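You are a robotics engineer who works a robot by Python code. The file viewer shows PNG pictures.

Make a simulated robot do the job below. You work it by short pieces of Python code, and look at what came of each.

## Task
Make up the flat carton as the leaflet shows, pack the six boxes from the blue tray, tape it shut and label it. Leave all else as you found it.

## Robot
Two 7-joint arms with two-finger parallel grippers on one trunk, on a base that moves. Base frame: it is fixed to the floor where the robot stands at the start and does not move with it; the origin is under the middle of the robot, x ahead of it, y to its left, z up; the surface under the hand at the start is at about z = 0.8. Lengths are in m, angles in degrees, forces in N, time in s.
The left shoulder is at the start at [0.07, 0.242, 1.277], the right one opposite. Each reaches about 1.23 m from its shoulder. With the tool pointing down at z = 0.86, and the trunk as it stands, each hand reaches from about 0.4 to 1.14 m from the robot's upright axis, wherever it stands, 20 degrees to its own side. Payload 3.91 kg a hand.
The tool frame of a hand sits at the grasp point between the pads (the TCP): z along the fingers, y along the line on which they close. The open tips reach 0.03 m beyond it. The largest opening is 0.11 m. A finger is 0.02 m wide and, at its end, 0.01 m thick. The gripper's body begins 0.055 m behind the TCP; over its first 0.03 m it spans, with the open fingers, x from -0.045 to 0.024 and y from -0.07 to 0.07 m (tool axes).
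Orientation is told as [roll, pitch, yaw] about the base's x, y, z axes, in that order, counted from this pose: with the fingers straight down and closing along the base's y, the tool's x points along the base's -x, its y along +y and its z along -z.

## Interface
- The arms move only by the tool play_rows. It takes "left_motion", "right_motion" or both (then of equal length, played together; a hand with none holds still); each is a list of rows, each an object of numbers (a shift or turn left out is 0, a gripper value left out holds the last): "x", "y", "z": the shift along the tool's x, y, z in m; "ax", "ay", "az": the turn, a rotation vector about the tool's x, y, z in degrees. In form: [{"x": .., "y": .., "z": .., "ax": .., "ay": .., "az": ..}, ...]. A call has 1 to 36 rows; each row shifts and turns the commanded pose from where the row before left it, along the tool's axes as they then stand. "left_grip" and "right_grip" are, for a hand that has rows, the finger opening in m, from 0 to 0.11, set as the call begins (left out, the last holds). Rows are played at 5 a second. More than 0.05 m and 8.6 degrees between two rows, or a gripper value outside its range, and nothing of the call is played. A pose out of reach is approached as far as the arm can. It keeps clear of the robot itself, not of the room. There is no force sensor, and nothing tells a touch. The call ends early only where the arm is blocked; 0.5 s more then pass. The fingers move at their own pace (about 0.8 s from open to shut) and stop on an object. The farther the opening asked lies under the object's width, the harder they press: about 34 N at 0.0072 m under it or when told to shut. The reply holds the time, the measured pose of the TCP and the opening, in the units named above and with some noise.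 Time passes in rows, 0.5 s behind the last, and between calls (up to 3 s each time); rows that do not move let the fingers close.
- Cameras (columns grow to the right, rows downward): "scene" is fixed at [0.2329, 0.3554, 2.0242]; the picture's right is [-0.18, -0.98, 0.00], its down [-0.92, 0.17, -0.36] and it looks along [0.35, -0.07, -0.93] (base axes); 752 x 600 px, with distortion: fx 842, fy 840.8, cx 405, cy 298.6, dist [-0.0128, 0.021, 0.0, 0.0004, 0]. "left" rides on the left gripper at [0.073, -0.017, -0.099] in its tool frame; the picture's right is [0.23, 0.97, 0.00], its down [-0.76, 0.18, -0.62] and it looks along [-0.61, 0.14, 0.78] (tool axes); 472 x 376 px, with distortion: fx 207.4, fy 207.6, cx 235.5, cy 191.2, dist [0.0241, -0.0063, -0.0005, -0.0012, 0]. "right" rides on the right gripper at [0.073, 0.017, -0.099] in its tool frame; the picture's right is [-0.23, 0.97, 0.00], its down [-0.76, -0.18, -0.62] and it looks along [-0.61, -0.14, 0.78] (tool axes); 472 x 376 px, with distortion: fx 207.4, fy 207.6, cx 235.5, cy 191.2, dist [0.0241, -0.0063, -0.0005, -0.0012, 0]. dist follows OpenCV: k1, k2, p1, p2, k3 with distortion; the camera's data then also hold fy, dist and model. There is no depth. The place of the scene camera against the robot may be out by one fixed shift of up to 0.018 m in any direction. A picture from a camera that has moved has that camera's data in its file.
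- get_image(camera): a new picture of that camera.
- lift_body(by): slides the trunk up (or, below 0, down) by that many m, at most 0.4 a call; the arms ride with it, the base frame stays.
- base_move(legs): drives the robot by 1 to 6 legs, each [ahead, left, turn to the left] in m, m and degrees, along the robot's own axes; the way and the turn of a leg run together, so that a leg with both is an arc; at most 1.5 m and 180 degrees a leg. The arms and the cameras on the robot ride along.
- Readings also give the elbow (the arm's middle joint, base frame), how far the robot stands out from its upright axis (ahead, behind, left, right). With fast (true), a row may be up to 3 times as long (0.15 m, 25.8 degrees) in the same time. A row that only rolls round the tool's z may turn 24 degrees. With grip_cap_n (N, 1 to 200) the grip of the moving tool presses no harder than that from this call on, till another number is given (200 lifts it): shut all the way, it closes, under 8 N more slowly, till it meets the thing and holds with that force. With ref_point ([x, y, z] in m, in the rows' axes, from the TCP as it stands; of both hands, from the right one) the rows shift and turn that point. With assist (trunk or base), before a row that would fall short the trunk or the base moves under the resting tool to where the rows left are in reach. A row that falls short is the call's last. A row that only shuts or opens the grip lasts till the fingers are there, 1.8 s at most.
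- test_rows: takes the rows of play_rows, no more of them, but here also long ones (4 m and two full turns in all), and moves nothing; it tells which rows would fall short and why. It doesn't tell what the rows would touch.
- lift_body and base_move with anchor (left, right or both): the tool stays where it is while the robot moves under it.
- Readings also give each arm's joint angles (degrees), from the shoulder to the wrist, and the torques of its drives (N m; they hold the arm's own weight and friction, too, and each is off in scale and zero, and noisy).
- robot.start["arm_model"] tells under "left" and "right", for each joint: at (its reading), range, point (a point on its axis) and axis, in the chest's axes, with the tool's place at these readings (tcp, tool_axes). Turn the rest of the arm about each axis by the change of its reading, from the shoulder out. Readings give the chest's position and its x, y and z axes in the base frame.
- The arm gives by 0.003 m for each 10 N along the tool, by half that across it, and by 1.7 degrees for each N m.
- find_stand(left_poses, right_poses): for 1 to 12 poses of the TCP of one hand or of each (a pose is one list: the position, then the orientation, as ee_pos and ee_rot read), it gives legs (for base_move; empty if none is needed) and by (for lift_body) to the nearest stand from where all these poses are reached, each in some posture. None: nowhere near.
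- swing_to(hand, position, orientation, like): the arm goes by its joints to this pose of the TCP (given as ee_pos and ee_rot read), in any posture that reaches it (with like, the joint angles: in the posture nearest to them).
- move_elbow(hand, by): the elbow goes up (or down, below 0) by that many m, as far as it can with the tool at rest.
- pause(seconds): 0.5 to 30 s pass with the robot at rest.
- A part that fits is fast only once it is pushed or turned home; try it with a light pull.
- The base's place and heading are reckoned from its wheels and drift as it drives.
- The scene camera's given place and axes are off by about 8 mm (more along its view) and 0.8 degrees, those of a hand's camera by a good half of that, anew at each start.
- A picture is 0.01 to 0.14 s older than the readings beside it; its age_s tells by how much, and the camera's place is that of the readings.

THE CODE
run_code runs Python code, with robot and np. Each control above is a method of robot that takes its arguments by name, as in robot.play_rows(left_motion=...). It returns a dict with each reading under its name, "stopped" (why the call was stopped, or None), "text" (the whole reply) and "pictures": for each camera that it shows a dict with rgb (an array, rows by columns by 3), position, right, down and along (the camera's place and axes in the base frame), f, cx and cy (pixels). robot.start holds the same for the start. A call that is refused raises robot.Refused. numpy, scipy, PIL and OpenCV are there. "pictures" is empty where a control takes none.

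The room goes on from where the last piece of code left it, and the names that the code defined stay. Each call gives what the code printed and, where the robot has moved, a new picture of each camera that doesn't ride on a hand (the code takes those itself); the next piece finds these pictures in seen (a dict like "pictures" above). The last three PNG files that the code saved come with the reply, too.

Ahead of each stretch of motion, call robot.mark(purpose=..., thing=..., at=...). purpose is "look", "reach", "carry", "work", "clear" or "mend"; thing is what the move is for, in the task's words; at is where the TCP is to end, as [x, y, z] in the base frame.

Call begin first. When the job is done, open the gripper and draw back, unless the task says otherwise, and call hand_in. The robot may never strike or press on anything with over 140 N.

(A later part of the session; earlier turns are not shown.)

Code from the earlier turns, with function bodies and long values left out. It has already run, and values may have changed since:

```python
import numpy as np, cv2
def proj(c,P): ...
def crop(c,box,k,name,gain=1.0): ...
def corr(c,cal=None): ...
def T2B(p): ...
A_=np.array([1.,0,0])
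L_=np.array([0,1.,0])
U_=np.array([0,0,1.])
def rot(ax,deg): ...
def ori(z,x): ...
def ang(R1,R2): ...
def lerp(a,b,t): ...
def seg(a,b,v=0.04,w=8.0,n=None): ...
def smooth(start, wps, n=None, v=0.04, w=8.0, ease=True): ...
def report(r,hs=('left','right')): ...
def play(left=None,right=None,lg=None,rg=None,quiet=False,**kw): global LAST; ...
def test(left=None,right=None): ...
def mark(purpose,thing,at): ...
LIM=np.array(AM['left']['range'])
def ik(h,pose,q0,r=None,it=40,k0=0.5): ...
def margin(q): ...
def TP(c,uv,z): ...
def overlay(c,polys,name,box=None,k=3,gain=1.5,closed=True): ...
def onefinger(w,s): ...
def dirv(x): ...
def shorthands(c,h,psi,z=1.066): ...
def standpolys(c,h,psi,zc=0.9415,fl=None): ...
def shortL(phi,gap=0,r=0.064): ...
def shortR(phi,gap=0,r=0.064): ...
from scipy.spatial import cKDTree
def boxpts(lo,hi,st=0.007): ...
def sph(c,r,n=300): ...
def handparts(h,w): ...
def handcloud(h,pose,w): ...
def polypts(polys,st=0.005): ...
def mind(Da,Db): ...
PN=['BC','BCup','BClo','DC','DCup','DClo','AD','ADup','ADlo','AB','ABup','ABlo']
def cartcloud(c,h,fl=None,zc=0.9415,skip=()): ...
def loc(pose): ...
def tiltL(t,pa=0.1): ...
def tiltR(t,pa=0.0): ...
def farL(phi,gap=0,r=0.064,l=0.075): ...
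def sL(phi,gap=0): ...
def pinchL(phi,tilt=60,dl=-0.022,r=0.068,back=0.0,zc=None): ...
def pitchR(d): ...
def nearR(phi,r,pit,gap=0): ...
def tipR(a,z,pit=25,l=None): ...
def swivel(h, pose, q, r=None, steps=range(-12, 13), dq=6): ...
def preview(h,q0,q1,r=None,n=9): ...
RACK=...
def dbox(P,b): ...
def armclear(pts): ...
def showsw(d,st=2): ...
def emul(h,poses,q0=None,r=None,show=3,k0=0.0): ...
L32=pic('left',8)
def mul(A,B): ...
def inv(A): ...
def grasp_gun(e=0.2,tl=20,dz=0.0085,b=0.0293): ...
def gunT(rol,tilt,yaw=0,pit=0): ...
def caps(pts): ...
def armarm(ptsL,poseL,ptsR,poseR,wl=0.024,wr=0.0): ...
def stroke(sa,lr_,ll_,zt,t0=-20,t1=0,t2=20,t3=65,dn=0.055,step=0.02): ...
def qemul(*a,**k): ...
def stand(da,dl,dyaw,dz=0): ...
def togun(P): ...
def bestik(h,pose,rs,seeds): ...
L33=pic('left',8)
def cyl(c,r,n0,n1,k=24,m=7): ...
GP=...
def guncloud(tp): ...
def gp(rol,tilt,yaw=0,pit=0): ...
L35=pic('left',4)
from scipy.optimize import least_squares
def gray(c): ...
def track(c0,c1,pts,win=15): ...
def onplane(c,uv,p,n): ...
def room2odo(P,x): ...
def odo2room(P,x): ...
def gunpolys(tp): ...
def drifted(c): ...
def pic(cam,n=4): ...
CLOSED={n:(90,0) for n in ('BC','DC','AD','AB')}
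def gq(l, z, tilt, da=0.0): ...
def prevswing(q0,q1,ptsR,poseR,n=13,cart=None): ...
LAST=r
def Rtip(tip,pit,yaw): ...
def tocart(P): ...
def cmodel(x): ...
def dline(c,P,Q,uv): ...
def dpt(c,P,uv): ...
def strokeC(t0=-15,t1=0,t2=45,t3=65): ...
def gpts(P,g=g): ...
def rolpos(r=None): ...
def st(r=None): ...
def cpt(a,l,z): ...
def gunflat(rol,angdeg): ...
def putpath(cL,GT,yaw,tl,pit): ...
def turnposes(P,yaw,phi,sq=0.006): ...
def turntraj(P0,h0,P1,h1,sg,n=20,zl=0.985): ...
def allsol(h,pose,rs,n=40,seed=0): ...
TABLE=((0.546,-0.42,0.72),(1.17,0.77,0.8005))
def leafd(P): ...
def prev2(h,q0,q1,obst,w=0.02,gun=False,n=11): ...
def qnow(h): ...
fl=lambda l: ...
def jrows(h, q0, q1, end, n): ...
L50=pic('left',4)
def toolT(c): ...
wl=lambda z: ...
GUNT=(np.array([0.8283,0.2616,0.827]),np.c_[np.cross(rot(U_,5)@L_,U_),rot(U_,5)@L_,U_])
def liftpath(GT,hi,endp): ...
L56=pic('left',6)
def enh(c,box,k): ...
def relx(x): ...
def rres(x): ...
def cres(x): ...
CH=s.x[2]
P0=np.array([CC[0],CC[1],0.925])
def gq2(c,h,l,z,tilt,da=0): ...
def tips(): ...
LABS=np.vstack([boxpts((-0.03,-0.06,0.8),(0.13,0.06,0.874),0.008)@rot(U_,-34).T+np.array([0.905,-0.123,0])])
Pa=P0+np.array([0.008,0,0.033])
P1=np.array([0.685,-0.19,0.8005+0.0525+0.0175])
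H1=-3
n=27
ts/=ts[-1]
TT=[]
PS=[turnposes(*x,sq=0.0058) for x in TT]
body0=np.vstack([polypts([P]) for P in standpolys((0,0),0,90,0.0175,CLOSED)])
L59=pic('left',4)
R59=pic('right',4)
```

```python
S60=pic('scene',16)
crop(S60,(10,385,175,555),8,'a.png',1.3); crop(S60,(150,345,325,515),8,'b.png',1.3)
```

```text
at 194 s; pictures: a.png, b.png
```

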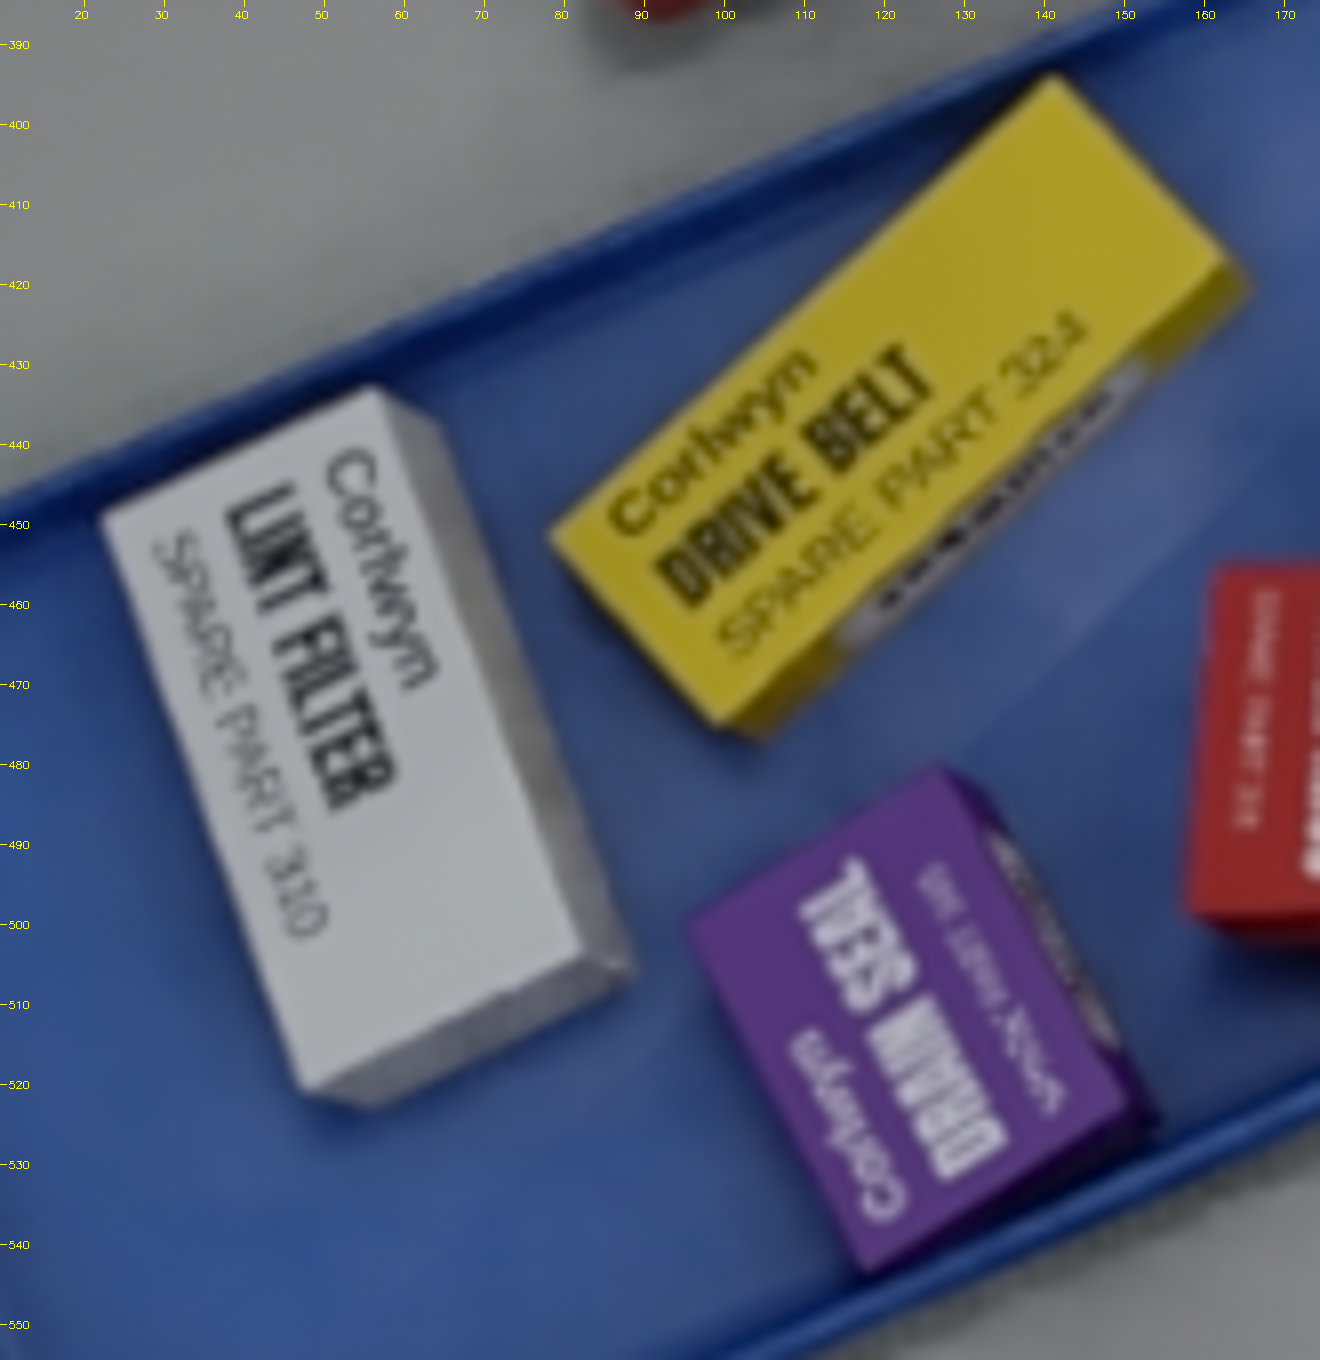

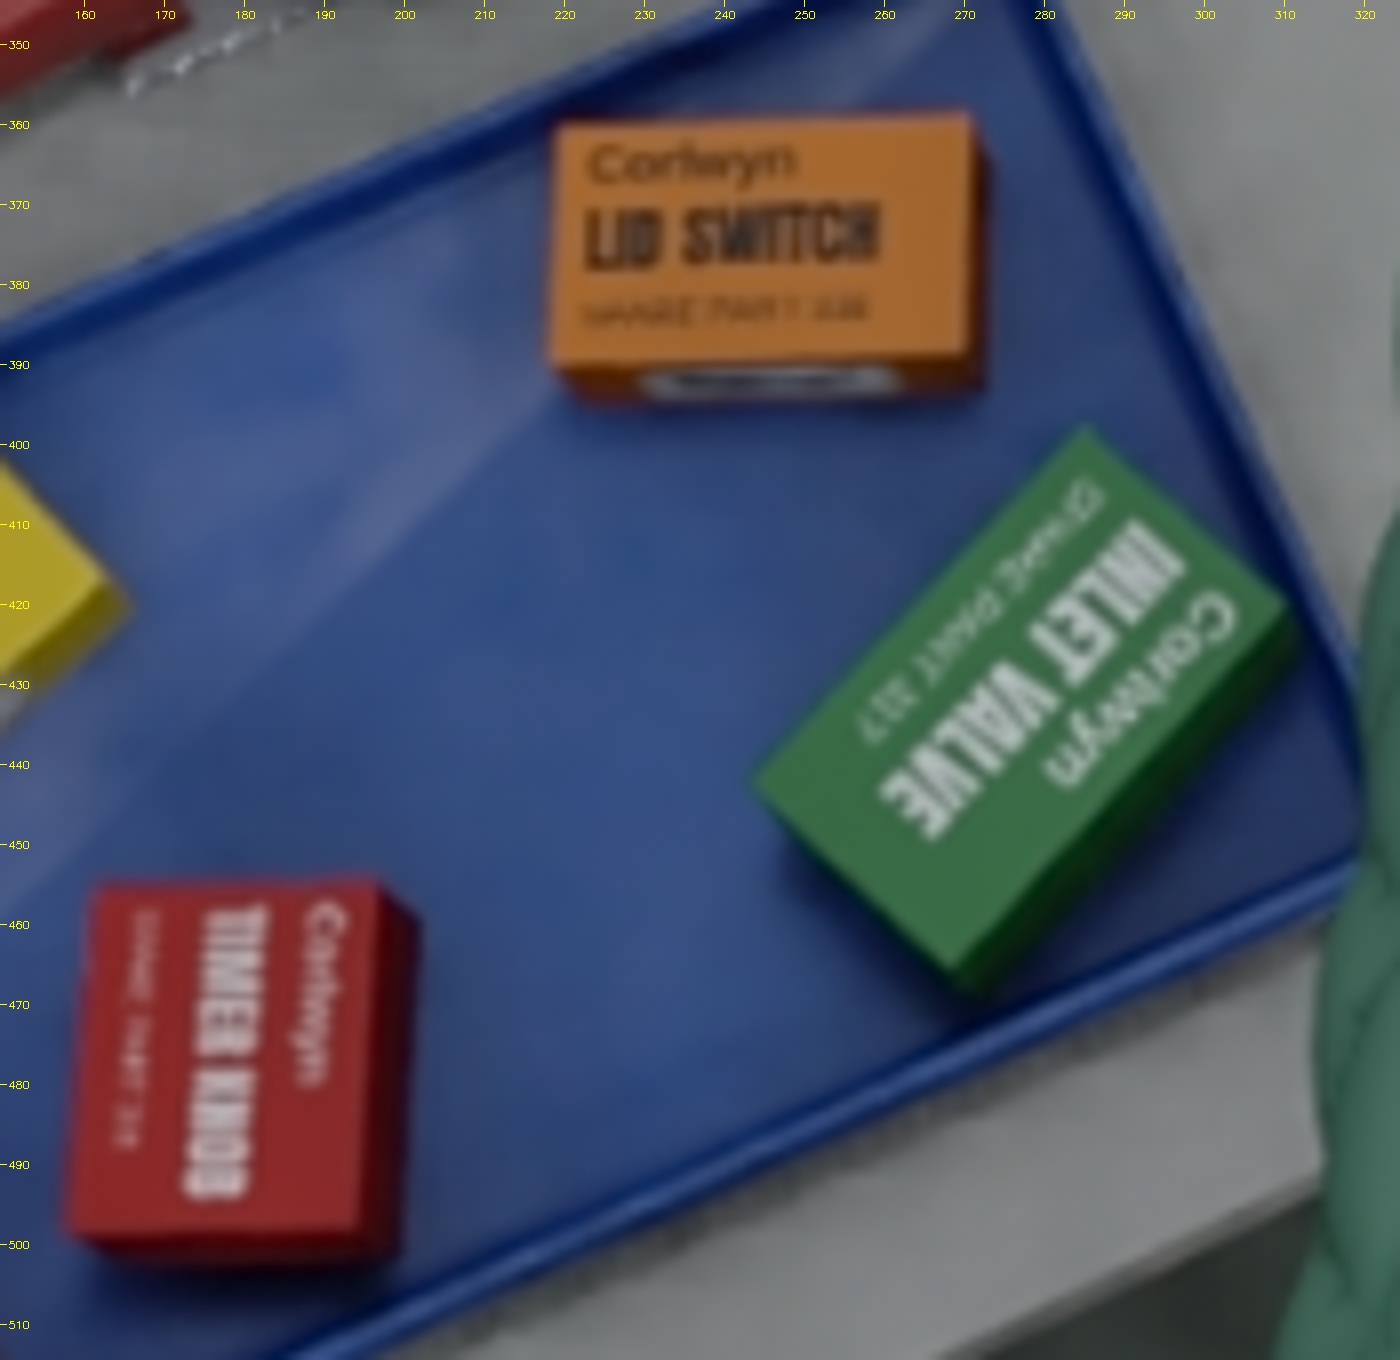

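```python
ZF=0.8035
OB={'white':([(22,449),(56.5,432.3),(81.8,503.3),(47.2,520.5)],[(88.7,506),(55.7,523.3),(64.7,437.5)]),
'yellow':([(78,451.7),(141,393.5),(162.3,416.7),(99.2,475.5)],[(166,420),(104.3,477.8)]),
'purple':([(95.3,500),(126.7,479.7),(150,523),(117.8,543.7)],[(154.5,525),(132,483.5)]),
'red':([(161.2,454.7),(196.7,454),(193.7,498),(157.5,498.8)],[(202,459.5),(199.5,502),(164,502.5)]),
'orange':([(218.8,359.7),(270.7,358.5),(269.8,388.3),(217.8,389.7)],[(273.5,364),(272.7,393.5),(222,395)]),
'green':([(243.3,442.3),(285.2,397.3),(310.3,420),(268.2,465.3)],[(312.3,425.5),(271.3,470.3)])}
L32d=drifted(L32); L35d=drifted(L35); L33d=drifted(L33)
HOB={'yellow':[(L32d,(46,39.7),1),(L32d,(97,33),1),(L32d,(137,135.5),1),(L32d,(104,140.3),1),(L50,(48.5,91),1),(L50,(134.5,93),1),(L35d,(69,186),1),(L35d,(106,179),1)],
'white':[(L32d,(126,23.5),1),(L35d,(63,80),1),(L33d,(33,111),1)],
'red':[(L32d,(50,119.5),1),(L32d,(41,152),1),(L32d,(62,115),0)],
'green':[(L32d,(13,195),1),(L32d,(53,229.5),1),(L32d,(55,175),0),(L32d,(89,210),0),(L50,(46,216.5),1),(L50,(64,188),0)],
'orange':[(L32d,(111.5,190),1),(L32d,(135.5,197.5),1),(L50,(88,183),1),(L50,(138,202),1),(L50,(74,208),1),(L50,(102,158),0),(L50,(147,179),0),(L56,(52,197.5),1)],
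'purple':[(L32d,(27,70),1),(L32d,(41,65.5),0)]}
def bcorn(x,top): 
    return np.array([[sx*x[3]/2,sy*x[4]/2,0] for sx,sy in ((1,1),(1,-1),(-1,-1),(-1,1))])@rot(U_,x[2]).T+np.array([x[0],x[1],ZF+(x[5] if top else 0)])
BX={}
for k,(tp,bt) in OB.items():
    P=TP(S60,np.array(tp,float),0.84); c=P.mean(0); e1=P[1]-P[0]; e2=P[2]-P[1]
    if np.linalg.norm(e1)<np.linalg.norm(e2): e1,e2=e2,e1
    x0=[c[0],c[1],np.degrees(np.arctan2(e1[1],e1[0])),np.linalg.norm(e1),np.linalg.norm(e2),0.037]
    obs=[(S60,u,1) for u in tp]+[(S60,u,0) for u in bt]+HOB[k]
    def rs_(x):
        r=[]
        for c_,u,top in obs:
            d=proj(corr(c_),T2B(bcorn(x,top)))-u; r+=list(d[np.argmin(np.linalg.norm(d,axis=1))]*(1 if c_ is S60 else 0.4))
        return np.array(r)
    f=least_squares(rs_,x0,x_scale=[.001,.001,1,.001,.001,.001],loss='soft_l1'); x=f.x; x[2]=(x[2]+90)%180-90; BX[k]=x
    print(k,x.round(4),'rms %.2f'%np.sqrt((rs_(x)**2).mean()))
overlay(L32d,[bcorn(x,1) for x in BX.values()],'a.png',(0,0,200,260),5)
overlay(L50,[bcorn(x,1) for x in BX.values()],'b.png',(0,0,200,260),5)
```

```text
white [0.7177 0.6356 0.6611 0.1103 0.0502 0.0277] rms 0.55
yellow [ 7.33500e-01  5.32200e-01 -7.00727e+01  1.15400e-01  4.77000e-02
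  2.17000e-02] rms 0.75
purple [0.6296 0.5653 7.274  0.0693 0.0485 0.0235] rms 0.29
red [  0.6385   0.4796 -25.1237   0.0601   0.0494   0.0321] rms 0.45
orange [7.34800e-01 3.41400e-01 6.55706e+01 7.44000e-02 4.44000e-02 2.80000e-02] rms 0.55
green [ 6.35200e-01  3.32100e-01 -6.73333e+01  8.44000e-02  4.82000e-02
  3.64000e-02] rms 0.31
at 194 s; pictures: a.png, b.png
```

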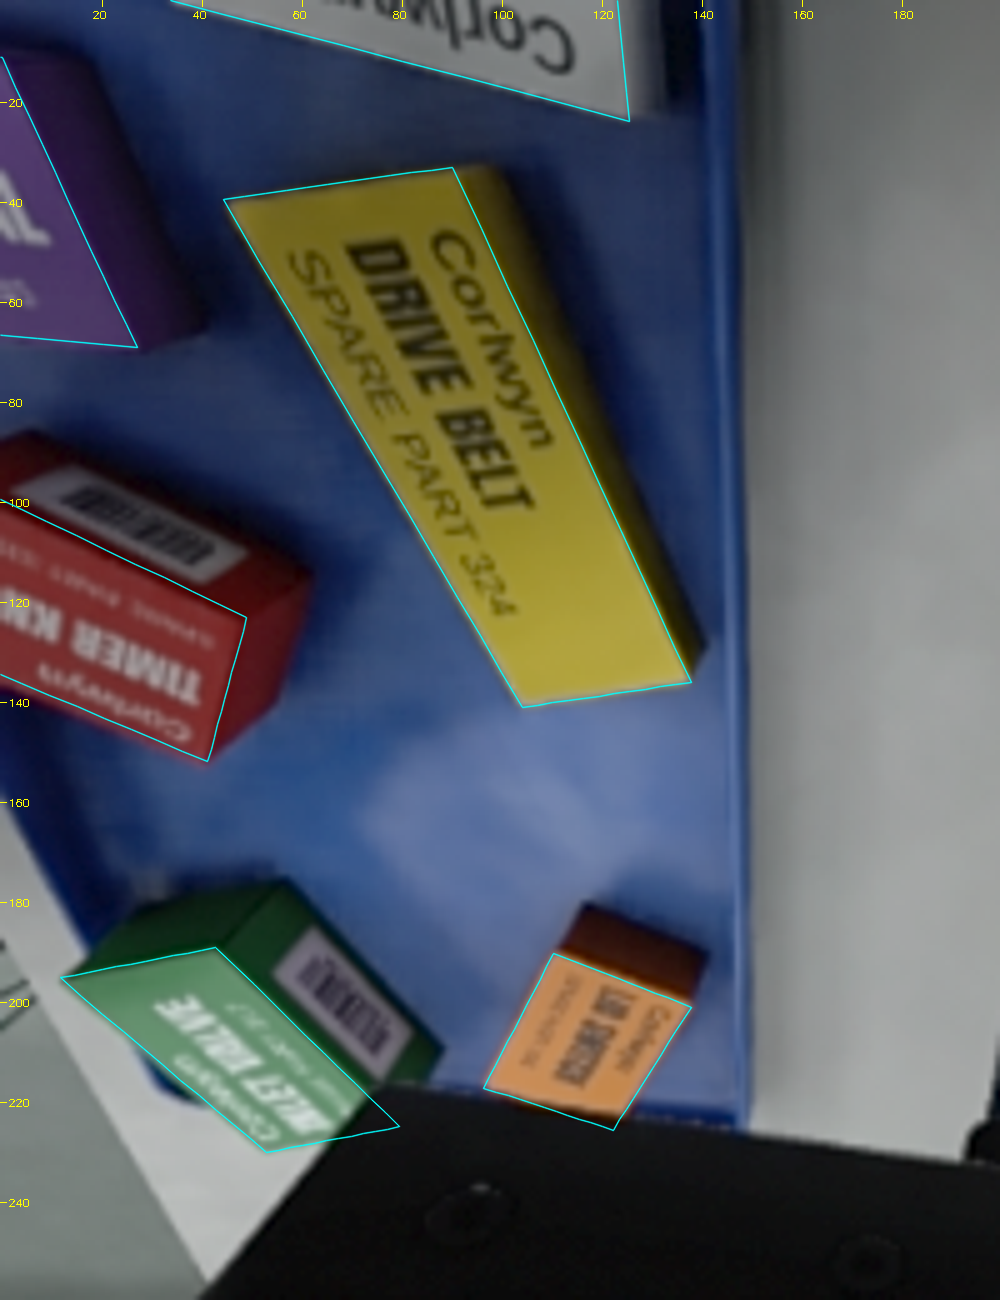

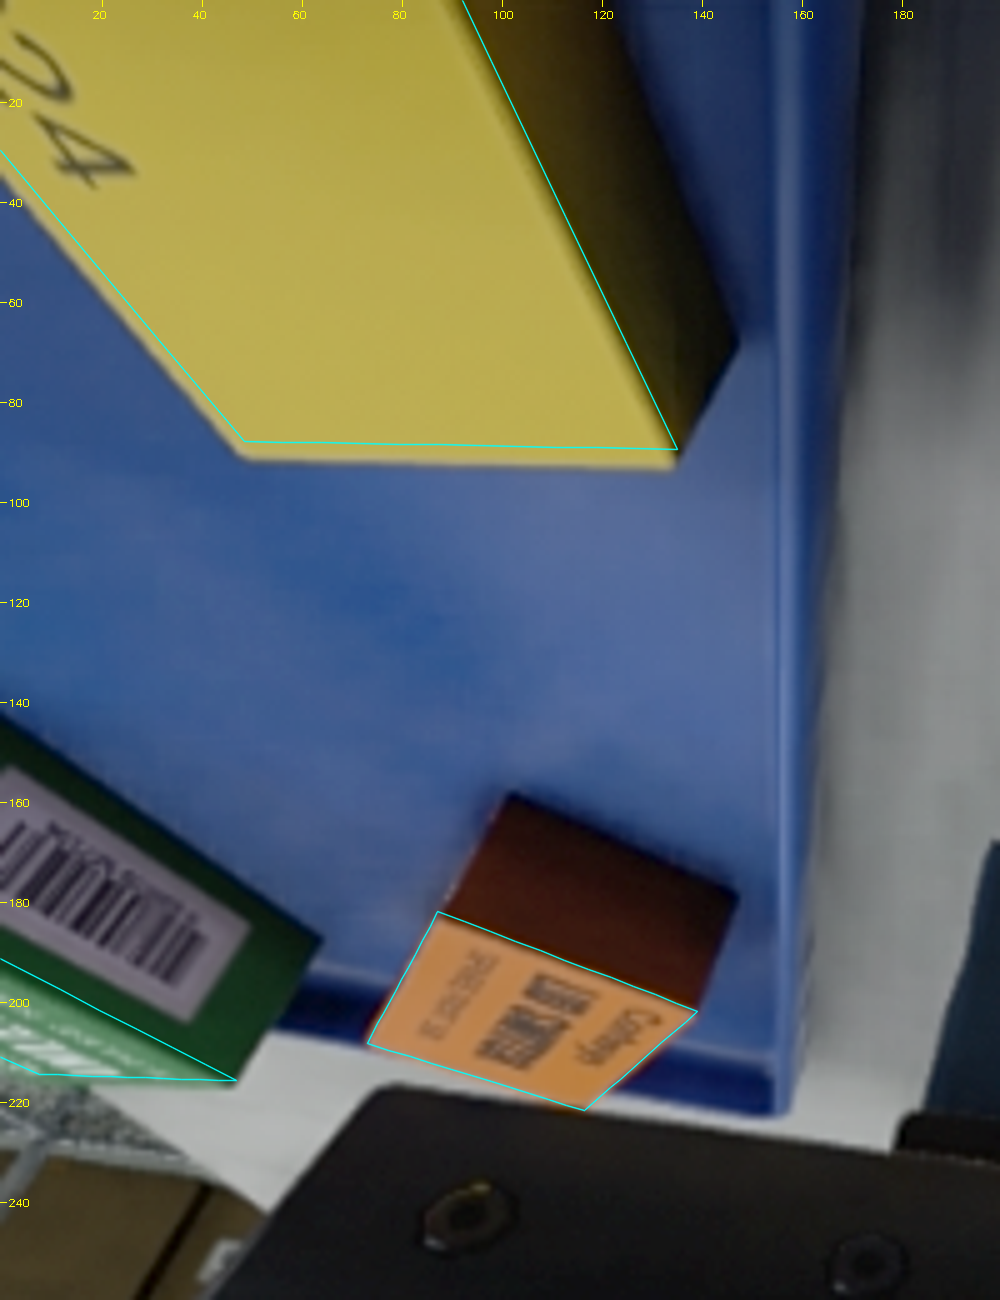

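```python
import inspect
c=pic('scene',4); crop(c,(0,0,752,600),2,'s.png',1.3)
report(LAST)
```

```text
left p [ 0.6944 -0.028   0.8991] err mm [1.2 5.  2.1] rot err [-0.1  0.  -0.3] w 0.0801 q [25.8, 47.9, -53.7, 78.8, -25.6, 67.7, -115.6] tq [27.15, 12.85, 10.36, 16.15, 0.62, -0.3, -0.1] elb [0.28 0.35 1.12]
right p [ 0.6771 -0.3532  0.8983] err mm [ 0.3 -6.2  1.3] rot err [-0.2 -0.4 -0.3] w 0.0807 q [24.9, 34.4, -53.3, 84.5, -38.1, 52.4, -107.8] tq [32.69, -1.51, 7.05, 20.13, 0.63, 0.28, 0.16] elb [ 0.25 -0.8   1.05]
t 194.1 stopped None chest [0.0828, -0.2502, 1.4565]
at 194 s; pictures: s.png
```

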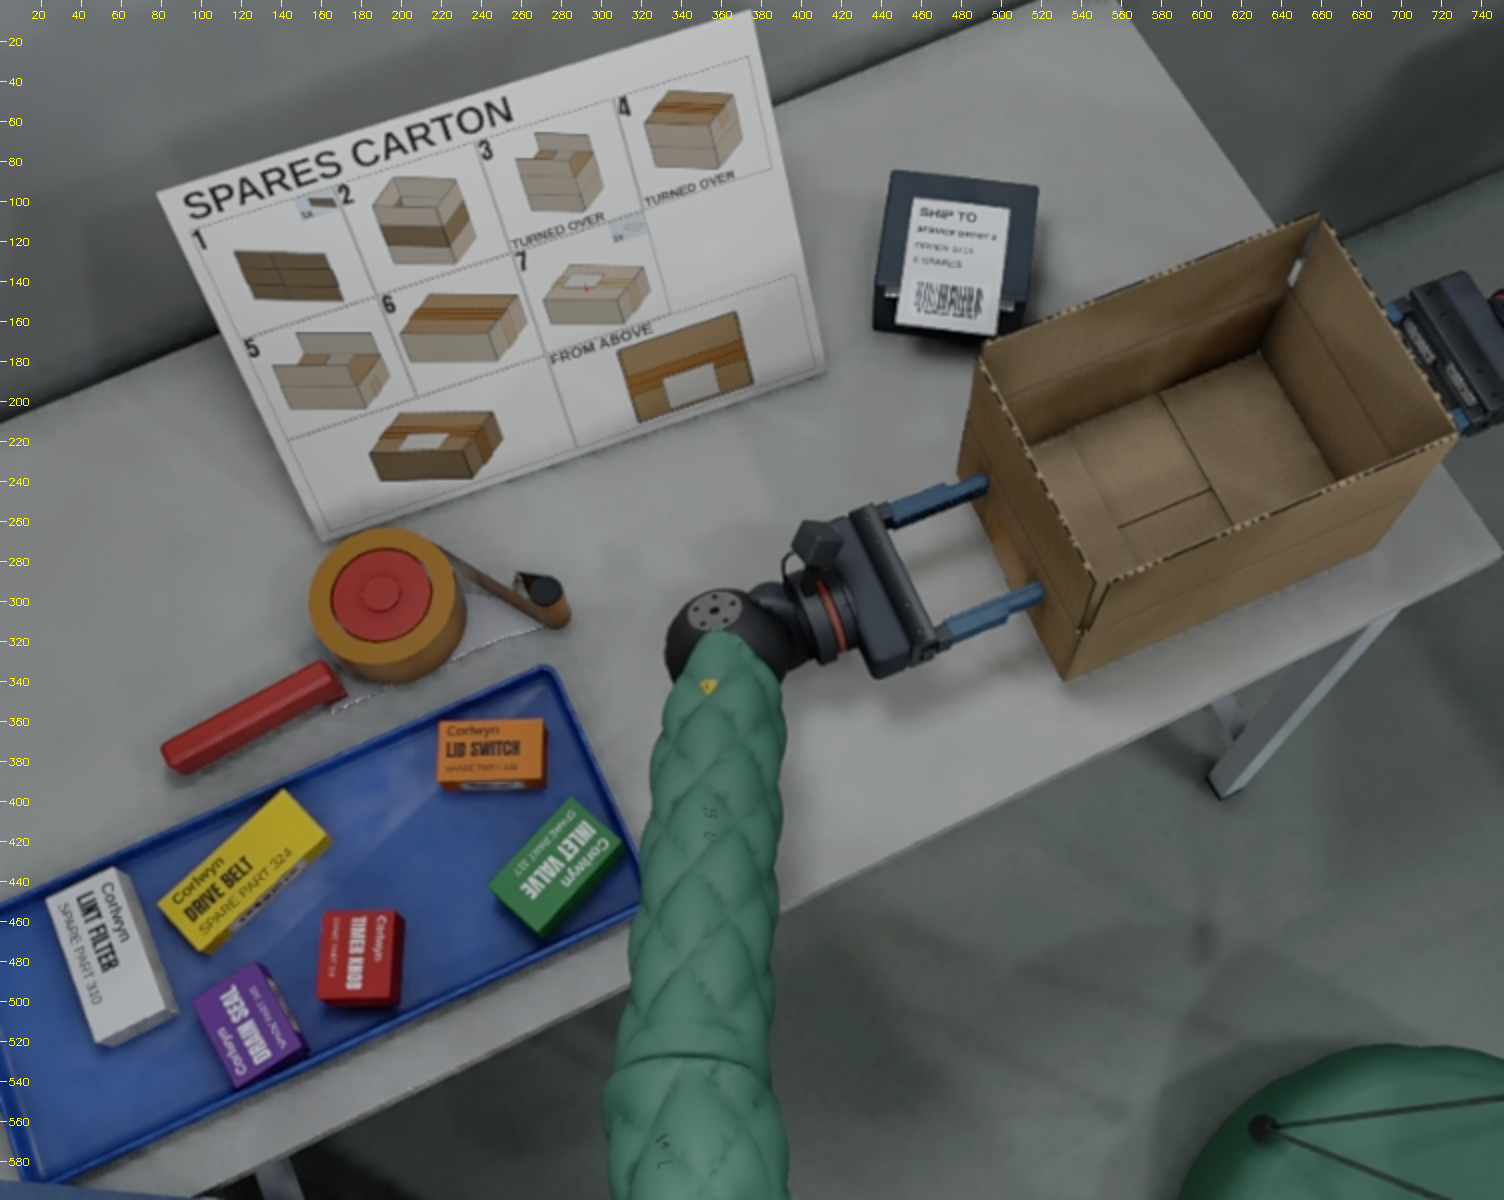

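```python
Pd=np.array([0.685,-0.19,0.868])
Ld,Rd=turnposes(Pd,-3,-180,sq=0.0058)
mark('carry','carton (set upright on the table)',Ld[0])
zz=[0.885,0.875,0.8705,0.868]
ps=[turnposes(np.array([0.685,-0.19,z]),-3,-180,sq=0.0058) for z in zz]
r=play([p[0] for p in ps],[p[1] for p in ps])
c1=pic('scene',4)
overlay(c1,standpolys((0.6857,-0.1906),-3,87,0.853),'s.png',(440,70,752,360),4,1.3)
```

```text
left p [ 0.6939 -0.027   0.8682] err mm [0.6 6.  0.2] rot err [-0.1  0.  -0.4] w 0.0801 q [26.0, 46.2, -55.0, 75.1, -25.4, 69.1, -117.9] tq [27.55, 10.31, 9.81, 16.97, 0.56, -0.31, -0.11] elb [0.29 0.33 1.11]
right p [ 0.6754 -0.3539  0.8695] err mm [-1.4 -6.9  1.5] rot err [-0.2 -0.4 -0.3] w 0.0807 q [24.1, 32.8, -53.1, 81.0, -38.2, 54.2, -110.1] tq [33.61, -3.44, 4.53, 20.21, 0.82, 0.68, 0.3] elb [ 0.25 -0.79  1.04]
t 195.2 stopped None chest [0.0828, -0.2502, 1.456]
at 195 s; pictures: scene, s.png
```

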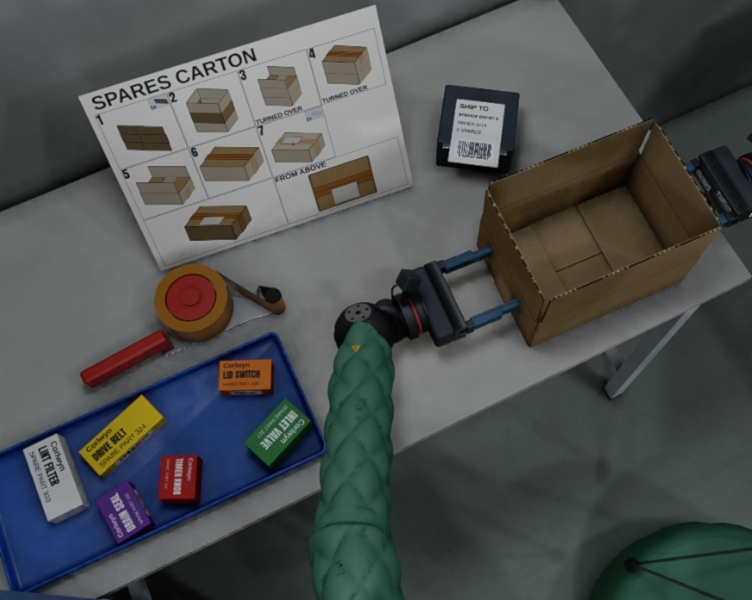

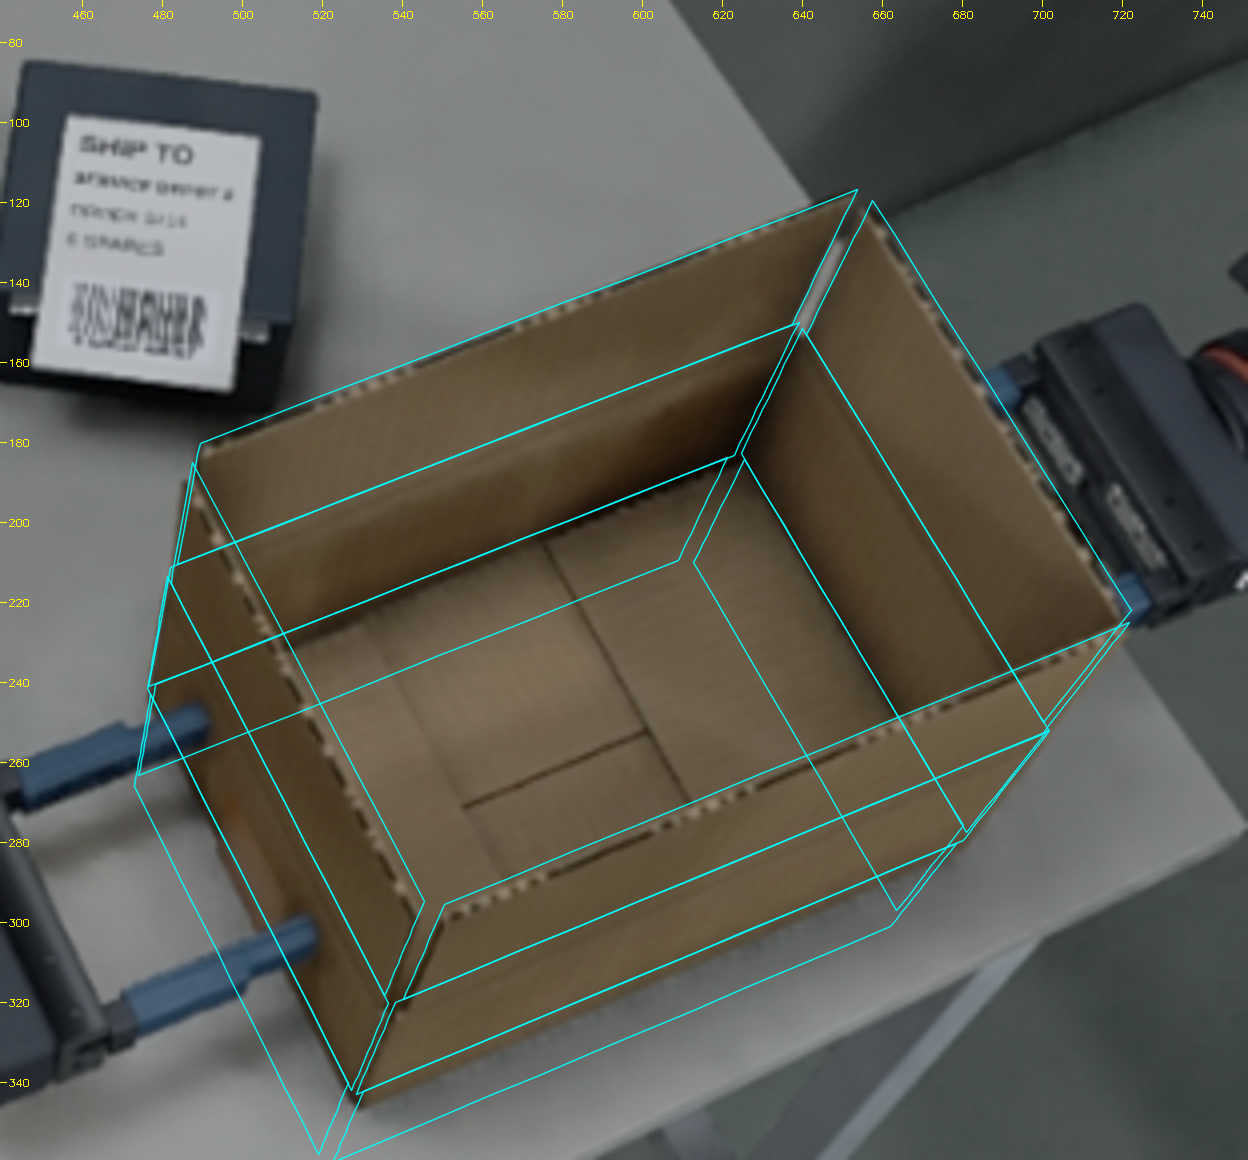

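```python
print(LIM.T); print(RACK); print(PN)
print({k:np.round(v,4) for k,v in BX.items()})
overlay(c1,[bcorn(v,True) for v in BX.values()],'s.png',(0,320,340,600),4,1.3)
```

```text
[[ -66.  -23. -147.    2. -164. -115. -172.]
 [ 170.  147.  147.  144.  164.  115.  172.]]
{'upright': ((0.497, 0.617, 0), (0.54, 0.665, 1.85)), 'beam_lo': ((-0.6, 0.617, 0.897), (0.54, 1.1, 0.948)), 'beam_hi': ((-0.6, 0.617, 1.315), (0.54, 1.1, 1.368)), 'beam_top': ((-0.6, 0.617, 1.73), (0.54, 1.1, 1.85)), 'rolls': ((0.0, 0.69, 0.94), (0.41, 0.78, 1.05)), 'table': ((0.546, -0.42, 0.72), (1.17, 0.77, 0.8)), 'tray': ((0.585, 0.275, 0.8), (0.795, 0.745, 0.85))}
['BC', 'BCup', 'BClo', 'DC', 'DCup', 'DClo', 'AD', 'ADup', 'ADlo', 'AB', 'ABup', 'ABlo']
{'white': array([0.7177, 0.6356, 0.6611, 0.1103, 0.0502, 0.0277]), 'yellow': array([ 7.33500e-01,  5.32200e-01, -7.00727e+01,  1.15400e-01,
        4.77000e-02,  2.17000e-02]), 'purple': array([0.6296, 0.5653, 7.274 , 0.0693, 0.0485, 0.0235]), 'red': array([  0.6385,   0.4796, -25.1237,   0.0601,   0.0494,   0.0321]), 'orange': array([7.34800e-01, 3.41400e-01, 6.55706e+01, 7.44000e-02, 4.44000e-02,
       2.80000e-02]), 'green': array([ 6.35200e-01,  3.32100e-01, -6.73333e+01,  8.44000e-02,
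        4.82000e-02,  3.64000e-02])}
at 195 s; pictures: s.png
```

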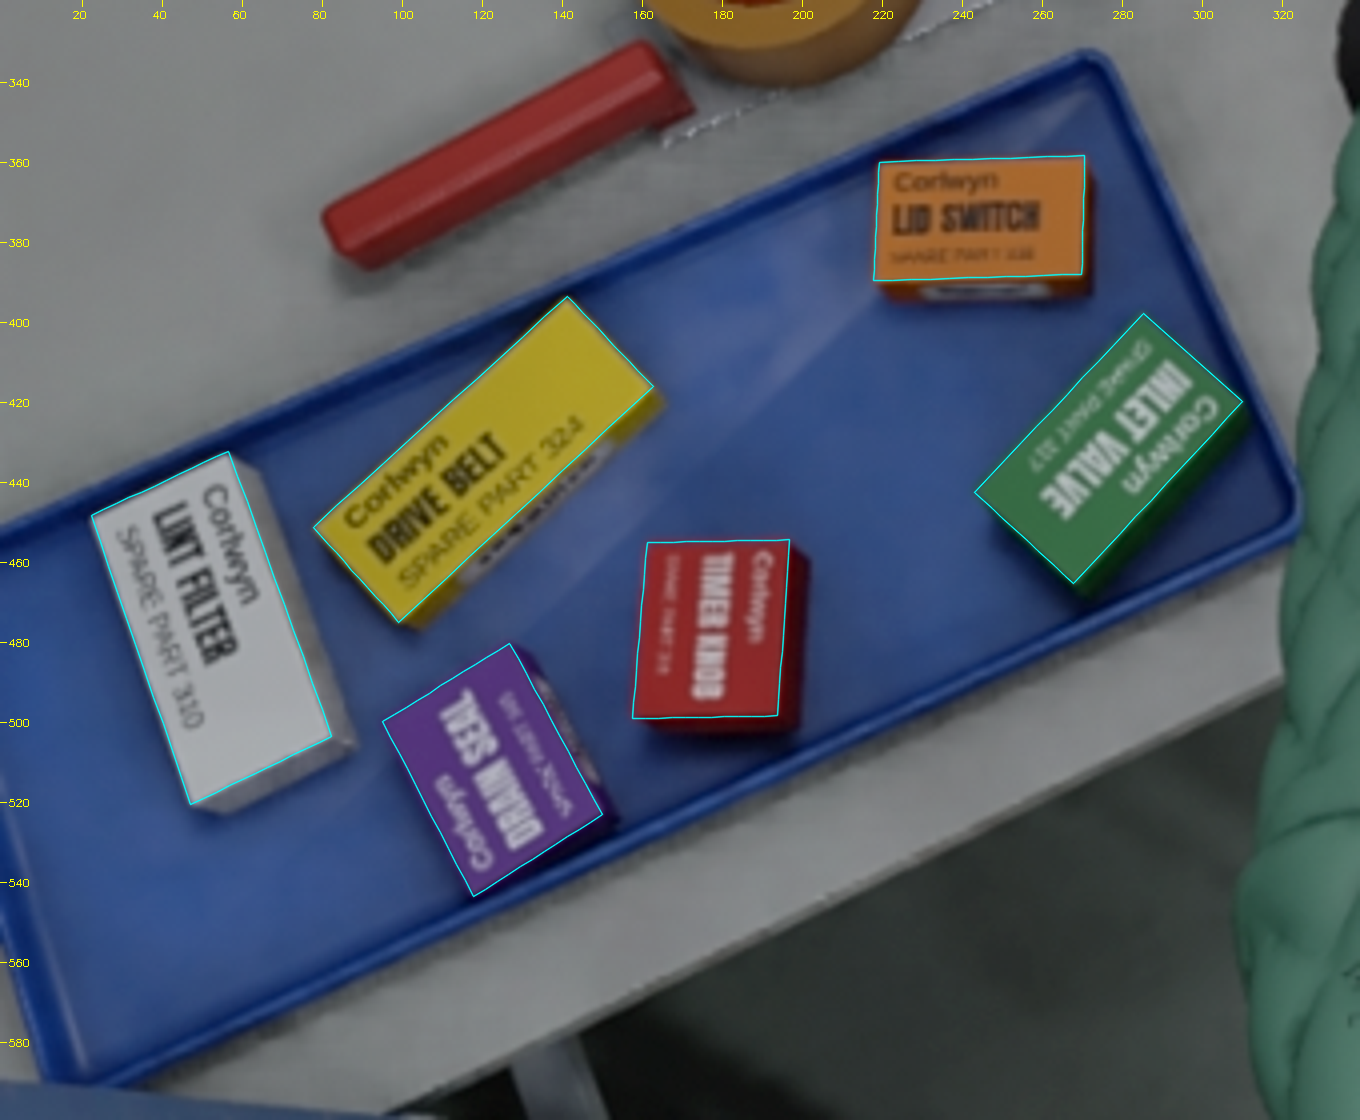

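```python
CC=np.array([0.6857,-0.1906,0]); CH=-3
RD0=ori(-U_,-A_)
def down(psi,t=0): return rot(U_,psi)@rot(L_,-t)@RD0   # t>0: fingers point ahead (top of hand leans to camera side)
def boxcloud(x,z0=ZF):
    P=boxpts((-x[3]/2,-x[4]/2,0),(x[3]/2,x[4]/2,x[5]),0.004); return P@rot(U_,x[2]).T+np.array([x[0],x[1],z0])
# tray rim from picture
cs=c1
for uv in [(271,333),(323,448),(20,592),(0,452),(160,385)]: print(TP(cs,uv,0.825).round(3))
rimc=np.array([[0.793,0.277,0.825],[0.587,0.277,0.825],[0.587,0.745,0.825],[0.793,0.745,0.825]])
RIM=np.vstack([np.linspace(rimc[i],rimc[(i+1)%4],150)+U_*dz for i in range(4) for dz in (0,-0.007,-0.014)])
GUNC={k:v@GUNT[1].T+GUNT[0] for k,v in GP.items()}
print('gun top',max(v[:,2].max() for v in GUNC.values()))
ZT=0.8385
PLAN={ # psi at pick, offset of TCP along the hand's 'ahead', opening, place (a_c,l_c,base z,psi_c)
 'yellow':dict(psi=BX['yellow'][2],off=0.010,w=0.066,pl=(0.024,-0.054,0.8075,0)),
 'white': dict(psi=BX['white'][2],off=0.010,w=0.068,pl=(0.024,0.054,0.8075,0)),
 'orange':dict(psi=BX['orange'][2]-90,off=0.0,w=0.092,pl=(0.0,0.0,0.8045,-90)),
 'green': dict(psi=BX['green'][2],off=0.0,w=0.066,pl=(0.024,-0.054,0.8075+0.0217,0)),
 'red':   dict(psi=BX['red'][2]+90,off=0.0,w=0.078,pl=(0.0,0.0,0.8045+0.028,90)),
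 'purple':dict(psi=BX['purple'][2],off=0.0,w=0.066,pl=(0.024,0.054,0.8075+0.0277,0))}
def pickpose(k,dz=0):
    x=BX[k]; P=PLAN[k]; R=down(P['psi'],P.get('t',0)); return (np.array([x[0],x[1],ZT+P.get('dz',0)+dz])+rot(U_,P['psi'])@A_*P['off'],R)
def placepose(k,dz=0,dl=0):
    P=PLAN[k]; a,l,z,ps=P['pl']; return loc((np.array([a,l+dl,z+ZT+P.get('dz',0)-ZF+dz]),down(ps,P.get('t',0))))
CART=cartcloud(CC[:2],CH,None,0.853)
left=list(PLAN)
q=qnow('left')
for k in PLAN:
    left.remove(k); ob={j:boxcloud(BX[j]) for j in left}; ob['rim']=RIM; ob.update(GUNC)
    pp=pickpose(k); print(k,'pick',mind(handcloud('left',pp,PLAN[k]['w']),ob)[:3])
    q0=np.array([40,40,-20,60,-20,70,0.]); qq,e,pts=ik('left',pp,q0); hc=np.vstack(list(handcloud('left',pp,0.07).values()))
    print('   q',qq.round(0),round(e,4),pts[3].round(2),armclear(pts),'hand-upright %.3f'%dbox(hc,RACK['upright']).min())
    pl=placepose(k); qq,e,pts=ik('left',pl,qnow('left')*np.array([1,1,1,1,1,1,0])); 
    cl,rl=caps(pts); ca=np.vstack(list(CART.values()))
    print('   place',mind(handcloud('left',pl,PLAN[k]['w']-0.01),CART)[:3],qq.round(0),round(e,4),pts[3].round(2),'fore %.3f'%(cKDTree(ca).query(cl)[0]-rl).min())
```

```text
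[[0.778 0.283 0.825]]
[[0.588 0.284 0.825]]
[[0.591 0.722 0.825]]
[[0.784 0.693 0.825]]
[[0.776 0.457 0.825]]
gun top 0.853
yellow pick [(14, 'fing', 'rim'), (21, 'fing', 'red'), (38, 'fing', 'purple')]
   q [ 49.  63. -78.  55. -90.  59. 102.] 0.0 [0.32 0.43 1.28] (np.float64(0.078), 'upright') hand-upright 0.133
   place [(14, 'cam', 'ADup'), (18, 'body', 'DC'), (18, 'body', 'DCup')] [ 56.  29. -90.  90.  60. -74.  65.] 0.0 [0.5  0.18 1.19] fore 0.025
white pick [(55, 'fing', 'rim'), (57, 'fing', 'purple'), (77, 'body', 'purple')]
   q [ 52.  58. -81.  31. 101. -61. -27.] 0.0 [0.36 0.4  1.27] (np.float64(0.028), 'upright') hand-upright 0.086
   place [(14, 'cam', 'ADup'), (18, 'body', 'AB'), (18, 'body', 'ABup')] [ 57.  39. -92.  93.  62. -70.  60.] 0.0 [0.47 0.26 1.22] fore 0.017
orange pick [(11, 'fing', 'rim'), (30, 'fing', 'green'), (55, 'body', 'green')]
   q [ 58.  64. -94.  76.  83. -56.  -7.] 0.0 [0.33 0.43 1.31] (np.float64(0.123), 'beam_hi') hand-upright 0.262
   place [(30, 'cam', 'ABup'), (32, 'body', 'AD'), (32, 'body', 'ADup')] [ 111.   -8. -146.  106.   -3.    4.  102.] 0.4677 [ 0.58 -0.15  1.62] fore 0.161
green pick [(6, 'fing', 'rim'), (69, 'body', 'rim'), (87, 'fing', 'red')]
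   q [  48.   72.  -85.   90. -104.   55.  137.] 0.0 [0.26 0.47 1.33] (np.float64(0.085), 'beam_hi') hand-upright 0.201
   place [(14, 'cam', 'ADup'), (18, 'body', 'DCup'), (21, 'body', 'BCup')] [ 58.  30. -91.  92.  61. -75.  66.] 0.0 [0.51 0.19 1.2 ] fore 0.037
red pick [(4, 'fing', 'rim'), (27, 'fing', 'purple'), (67, 'body', 'purple')]
   q [  29.   72.  -60.   76.  -99.   58. -111.] 0.0 [0.22 0.47 1.3 ] (np.float64(0.081), 'beam_hi') hand-upright 0.104
   place [(30, 'cam', 'DCup'), (32, 'body', 'ADup'), (32, 'body', 'BCup')] [  60.   36.  -95.   97. -118.   72.  -23.] 0.0 [0.49 0.24 1.23] fore 0.052
purple pick [(27, 'fing', 'rim'), (69, 'body', 'rim'), (103, 'wrist', 'rim')]
   q [ 20.  70. -45.  65.  81. -61.  -1.] 0.0 [0.2  0.47 1.27] (np.float64(0.016), 'upright') hand-upright 0.051
   place [(14, 'cam', 'ADup'), (18, 'body', 'ABup'), (21, 'body', 'BCup')] [ 60.  40. -92.  96.  64. -72.  61.] 0.0 [0.48 0.27 1.23] fore 0.042
at 195 s; pictures: none, as the robot has not moved
```

```python
rimc=np.array([[0.778,0.288,0.825],[0.592,0.288,0.825],[0.592,0.72,0.825],[0.780,0.72,0.825]])
RIM=np.vstack([np.linspace(rimc[i],rimc[(i+1)%4],150)+U_*dz for i in range(4) for dz in (0,-0.007,-0.014)])
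PLAN={
 'orange':dict(psi=BX['orange'][2],off=0.0,w=0.064,pl=(0.028,0.0,0.8045,0)),
 'red':   dict(psi=BX['red'][2]+180,off=0.0,w=0.068,pl=(0.028,0.0,0.8045+0.028,0)),
 'yellow':dict(psi=BX['yellow'][2]+180,off=0.014,w=0.063,pl=(-0.027,-0.056,0.8075,180)),
 'white': dict(psi=BX['white'][2]+180,off=0.012,w=0.068,pl=(-0.027,0.056,0.8075,180)),
 'green': dict(psi=BX['green'][2]+180,off=-0.008,w=0.063,dz=0.006,pl=(-0.025,-0.056,0.8075+0.0217,180)),
 'purple':dict(psi=BX['purple'][2]+180,off=0.0,w=0.066,pl=(-0.025,0.056,0.8075+0.0277,180))}
ZH=1.06   # TCP height over the flaps
def to_tray(k,start):  # from inside the carton to above box k
    up=(np.r_[start[0][:2],ZH-0.015],start[1]); pre=pickpose(k,0.075)
    mid=lerp(up,pre,0.25); mid=(np.r_[mid[0][:2],ZH],mid[1])
    return smooth(start,[up,mid,pre],v=0.048,w=8.3)
def to_carton(k,start):
    up=(start[0]+U_*0.07,start[1]); top=placepose(k); top=(np.r_[top[0][:2],ZH],top[1])
    mid=lerp(up,top,0.7); mid=(np.r_[mid[0][:2],ZH+0.005],mid[1])
    return smooth(start,[up,mid,top,placepose(k,0.10),placepose(k,0.012)],v=0.048,w=8.3)+[placepose(k,0.004),placepose(k,0.0)]
Lr,Rr=turnposes(Pd,-3,-180,sq=-0.02)
first=[Lr]+smooth(Lr,[(Lr[0]+np.array([0,0.07,0.05]),Lr[1]),pickpose('orange',0.085)],v=0.048,w=8.3)
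q=qnow('left'); left=list(PLAN); st_=None; ca=np.vstack(list(CART.values())); tre=cKDTree(ca)
for k in PLAN:
    left.remove(k); ob={j:boxcloud(BX[j]) for j in left}; ob['rim']=RIM; ob.update(GUNC)
    a=first if st_ is None else to_tray(k,st_)
    a=a+seg(a[-1],pickpose(k),0.03); b=to_carton(k,pickpose(k)); st_=b[-1]
    o=qemul('left',a+b,q); q=o[-1][0]
    cl=[armclear(x[2]) for x in o]
    print(k,len(a),len(b),'pick',mind(handcloud('left',pickpose(k),PLAN[k]['w']),ob)[:2],'q',o[len(a)-1][0].round(0),o[len(a)-1][2][3].round(2),'rack',min(cl),'margin %.0f err %.3f'%(min(margin(x[0]) for x in o),max(x[1] for x in o)))
    print('    place q',q.round(0),o[-1][2][3].round(2),'arm-carton %.3f'%min((tre.query(caps(x[2])[0])[0]-caps(x[2])[1]).min() for x in o),'hand-carton',min(mind(handcloud('left',p,0.06),CART)[0] for p in (a+b)[1:]),'leaf %.3f'%min(leafd(np.vstack(list(handcloud('left',p,0.06).values()))) for p in a+b))
```

```text
orange 18 21 pick [(3, 'fing', 'rim'), (33, 'fing', 'green')] q [  46.   64.  -76.   76. -103.   61.  -98.] [0.31 0.43 1.28] rack (np.float64(0.015), 'table') margin 27 err 0.000
    place q [  54.   34.  -86.   91. -121.   75. -119.] [0.48 0.22 1.18] arm-carton 0.020 hand-carton (17, 'body', 'BC') leaf 0.160
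red 28 27 pick [(18, 'fing', 'purple'), (19, 'fing', 'rim')] q [ 38.  74. -72.  76. -96.  55. -21.] [0.23 0.47 1.32] rack (np.float64(0.063), 'beam_hi') margin 26 err 0.000
    place q [  54.   35.  -85.   94. -120.   77. -119.] [0.48 0.23 1.19] arm-carton 0.037 hand-carton (17, 'body', 'BCup') leaf 0.277
yellow 24 26 pick [(9, 'fing', 'rim'), (19, 'fing', 'purple')] q [ 44.  63. -70.  52. -92.  61. -81.] [0.31 0.43 1.27] rack (np.float64(0.051), 'upright') margin 18 err 0.000
    place q [  45.   31.  -78.   97. -129.   82.   65.] [0.44 0.2  1.12] arm-carton 0.004 hand-carton (16, 'body', 'DC') leaf 0.229
white 27 25 pick [(35, 'fing', 'purple'), (38, 'fing', 'rim')] q [ 43.  60. -63.  38. -91.  63. -24.] [0.32 0.41 1.25] rack (np.float64(-0.004), 'upright') margin 19 err 0.000
    place q [  43.   40.  -76.  100. -127.   79.   58.] [0.4  0.28 1.15] arm-carton 0.006 hand-carton (16, 'body', 'AB') leaf 0.283
green 19 21 pick [(6, 'fing', 'rim'), (75, 'body', 'rim')] q [  41.   72.  -76.   91. -107.   58.  -43.] [0.25 0.47 1.31] rack (np.float64(0.07), 'beam_hi') margin 18 err 0.000
    place q [  46.   31.  -77.   99. -128.   85.   65.] [0.44 0.2  1.13] arm-carton 0.027 hand-carton (15, 'cam', 'BCup') leaf 0.246
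purple 25 23 pick [(22, 'fing', 'rim'), (69, 'body', 'rim')] q [ 34.  73. -67.  65. -91.  56.  -1.] [0.23 0.47 1.31] rack (np.float64(0.013), 'upright') margin 18 err 0.000
    place q [  44.   41.  -74.  102. -126.   82.   59.] [0.4  0.28 1.15] arm-carton 0.030 hand-carton (15, 'cam', 'BCup') leaf 0.324
at 195 s; pictures: none, as the robot has not moved
```

```python
for k,q0 in (('white',[43,60,-63,38,-91,63,-24]),('purple',[34,73,-67,65,-91,56,-1])):
    print(k); showsw('left',pickpose(k),np.array(q0,float),LAST) if 'r' in inspect.signature(showsw).parameters else None
```

```text
white
purple
at 195 s; pictures: none, as the robot has not moved
```

```python
for k,ps,q0 in (('white',pickpose('white'),[43,60,-63,38,-91,63,-24]),('purple',pickpose('purple'),[34,73,-67,65,-91,56,-1]),('place',placepose('yellow'),[45,31,-78,97,-129,82,65])):
    print(k); d=swivel('left',ps,np.array(q0,float),steps=range(-2,13))
    for i,(q,e,pts) in d.items():
        if i>=0 and i%2==0: print(i,q.round(0),'m %.0f'%margin(q),pts[3].round(2),armclear(pts),'cart %.3f'%(tre.query(caps(pts)[0])[0]-caps(pts)[1]).min())
test(first+seg(first[-1],pickpose('orange'),0.03));
```

```text
white
0 [ 43.  60. -63.  38. -91.  63. -24.] m 36 [0.32 0.41 1.25] (np.float64(0.011), 'upright') cart 0.522
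2 [ 48.  61. -75.  38. -83.  61. -24.] m 36 [0.32 0.42 1.27] (np.float64(0.01), 'upright') cart 0.526
4 [ 53.  62. -87.  38. -75.  58. -25.] m 36 [0.33 0.42 1.28] (np.float64(0.011), 'upright') cart 0.528
6 [ 58.  62. -99.  38. -67.  56. -26.] m 36 [0.35 0.42 1.3 ] (np.float64(0.013), 'upright') cart 0.530
8 [  63.   61. -111.   38.  -59.   53.  -27.] m 36 [0.36 0.41 1.31] (np.float64(0.016), 'upright') cart 0.529
10 [  67.   60. -123.   38.  -50.   51.  -29.] m 24 [0.37 0.41 1.33] (np.float64(0.02), 'upright') cart 0.527
12 [  72.   58. -135.   38.  -40.   49.  -32.] m 12 [0.39 0.4  1.34] (np.float64(0.026), 'upright') cart 0.524
purple
0 [ 34.  73. -67.  65. -91.  56.  -1.] m 59 [0.23 0.47 1.31] (np.float64(0.017), 'upright') cart 0.556
2 [ 42.  74. -79.  65. -87.  53.  -1.] m 62 [0.24 0.47 1.33] (np.float64(0.017), 'upright') cart 0.557
4 [ 51.  74. -91.  65. -83.  51.  -1.] m 56 [0.25 0.47 1.34] (np.float64(0.017), 'upright') cart 0.557
6 [  59.   74. -103.   65.  -78.   48.   -2.] m 44 [0.26 0.47 1.36] (np.float64(0.018), 'upright') cart 0.557
8 [  67.   73. -115.   65.  -74.   46.   -2.] m 32 [0.28 0.47 1.37] (np.float64(0.019), 'upright') cart 0.557
10 [  75.   71. -127.   65.  -69.   43.   -4.] m 20 [0.29 0.46 1.39] (np.float64(0.02), 'upright') cart 0.556
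12 [  82.   69. -138.   65.  -62.   40.   -6.] m 9 [0.31 0.46 1.4 ] (np.float64(0.023), 'upright') cart 0.555
place
0 [  45.   31.  -78.   97. -129.   82.   65.] m 33 [0.44 0.2  1.12] (np.float64(0.18), 'table') cart 0.004
2 [  54.   31.  -90.   97. -123.   76.   70.] m 39 [0.48 0.2  1.18] (np.float64(0.18), 'table') cart 0.015
4 [  63.   31. -102.   97. -118.   68.   74.] m 45 [0.52 0.19 1.23] (np.float64(0.18), 'table') cart 0.021
6 [  72.   28. -114.   97. -113.   61.   78.] m 33 [0.56 0.17 1.29] (np.float64(0.18), 'table') cart 0.022
8 [  80.   24. -126.   97. -107.   52.   82.] m 21 [0.59 0.14 1.35] (np.float64(0.18), 'table') cart 0.022
10 [  87.   18. -138.   97. -101.   42.   85.] m 9 [0.61 0.08 1.41] (np.float64(0.18), 'table') cart 0.022
every row is in reach
at 195 s; pictures: scene
```

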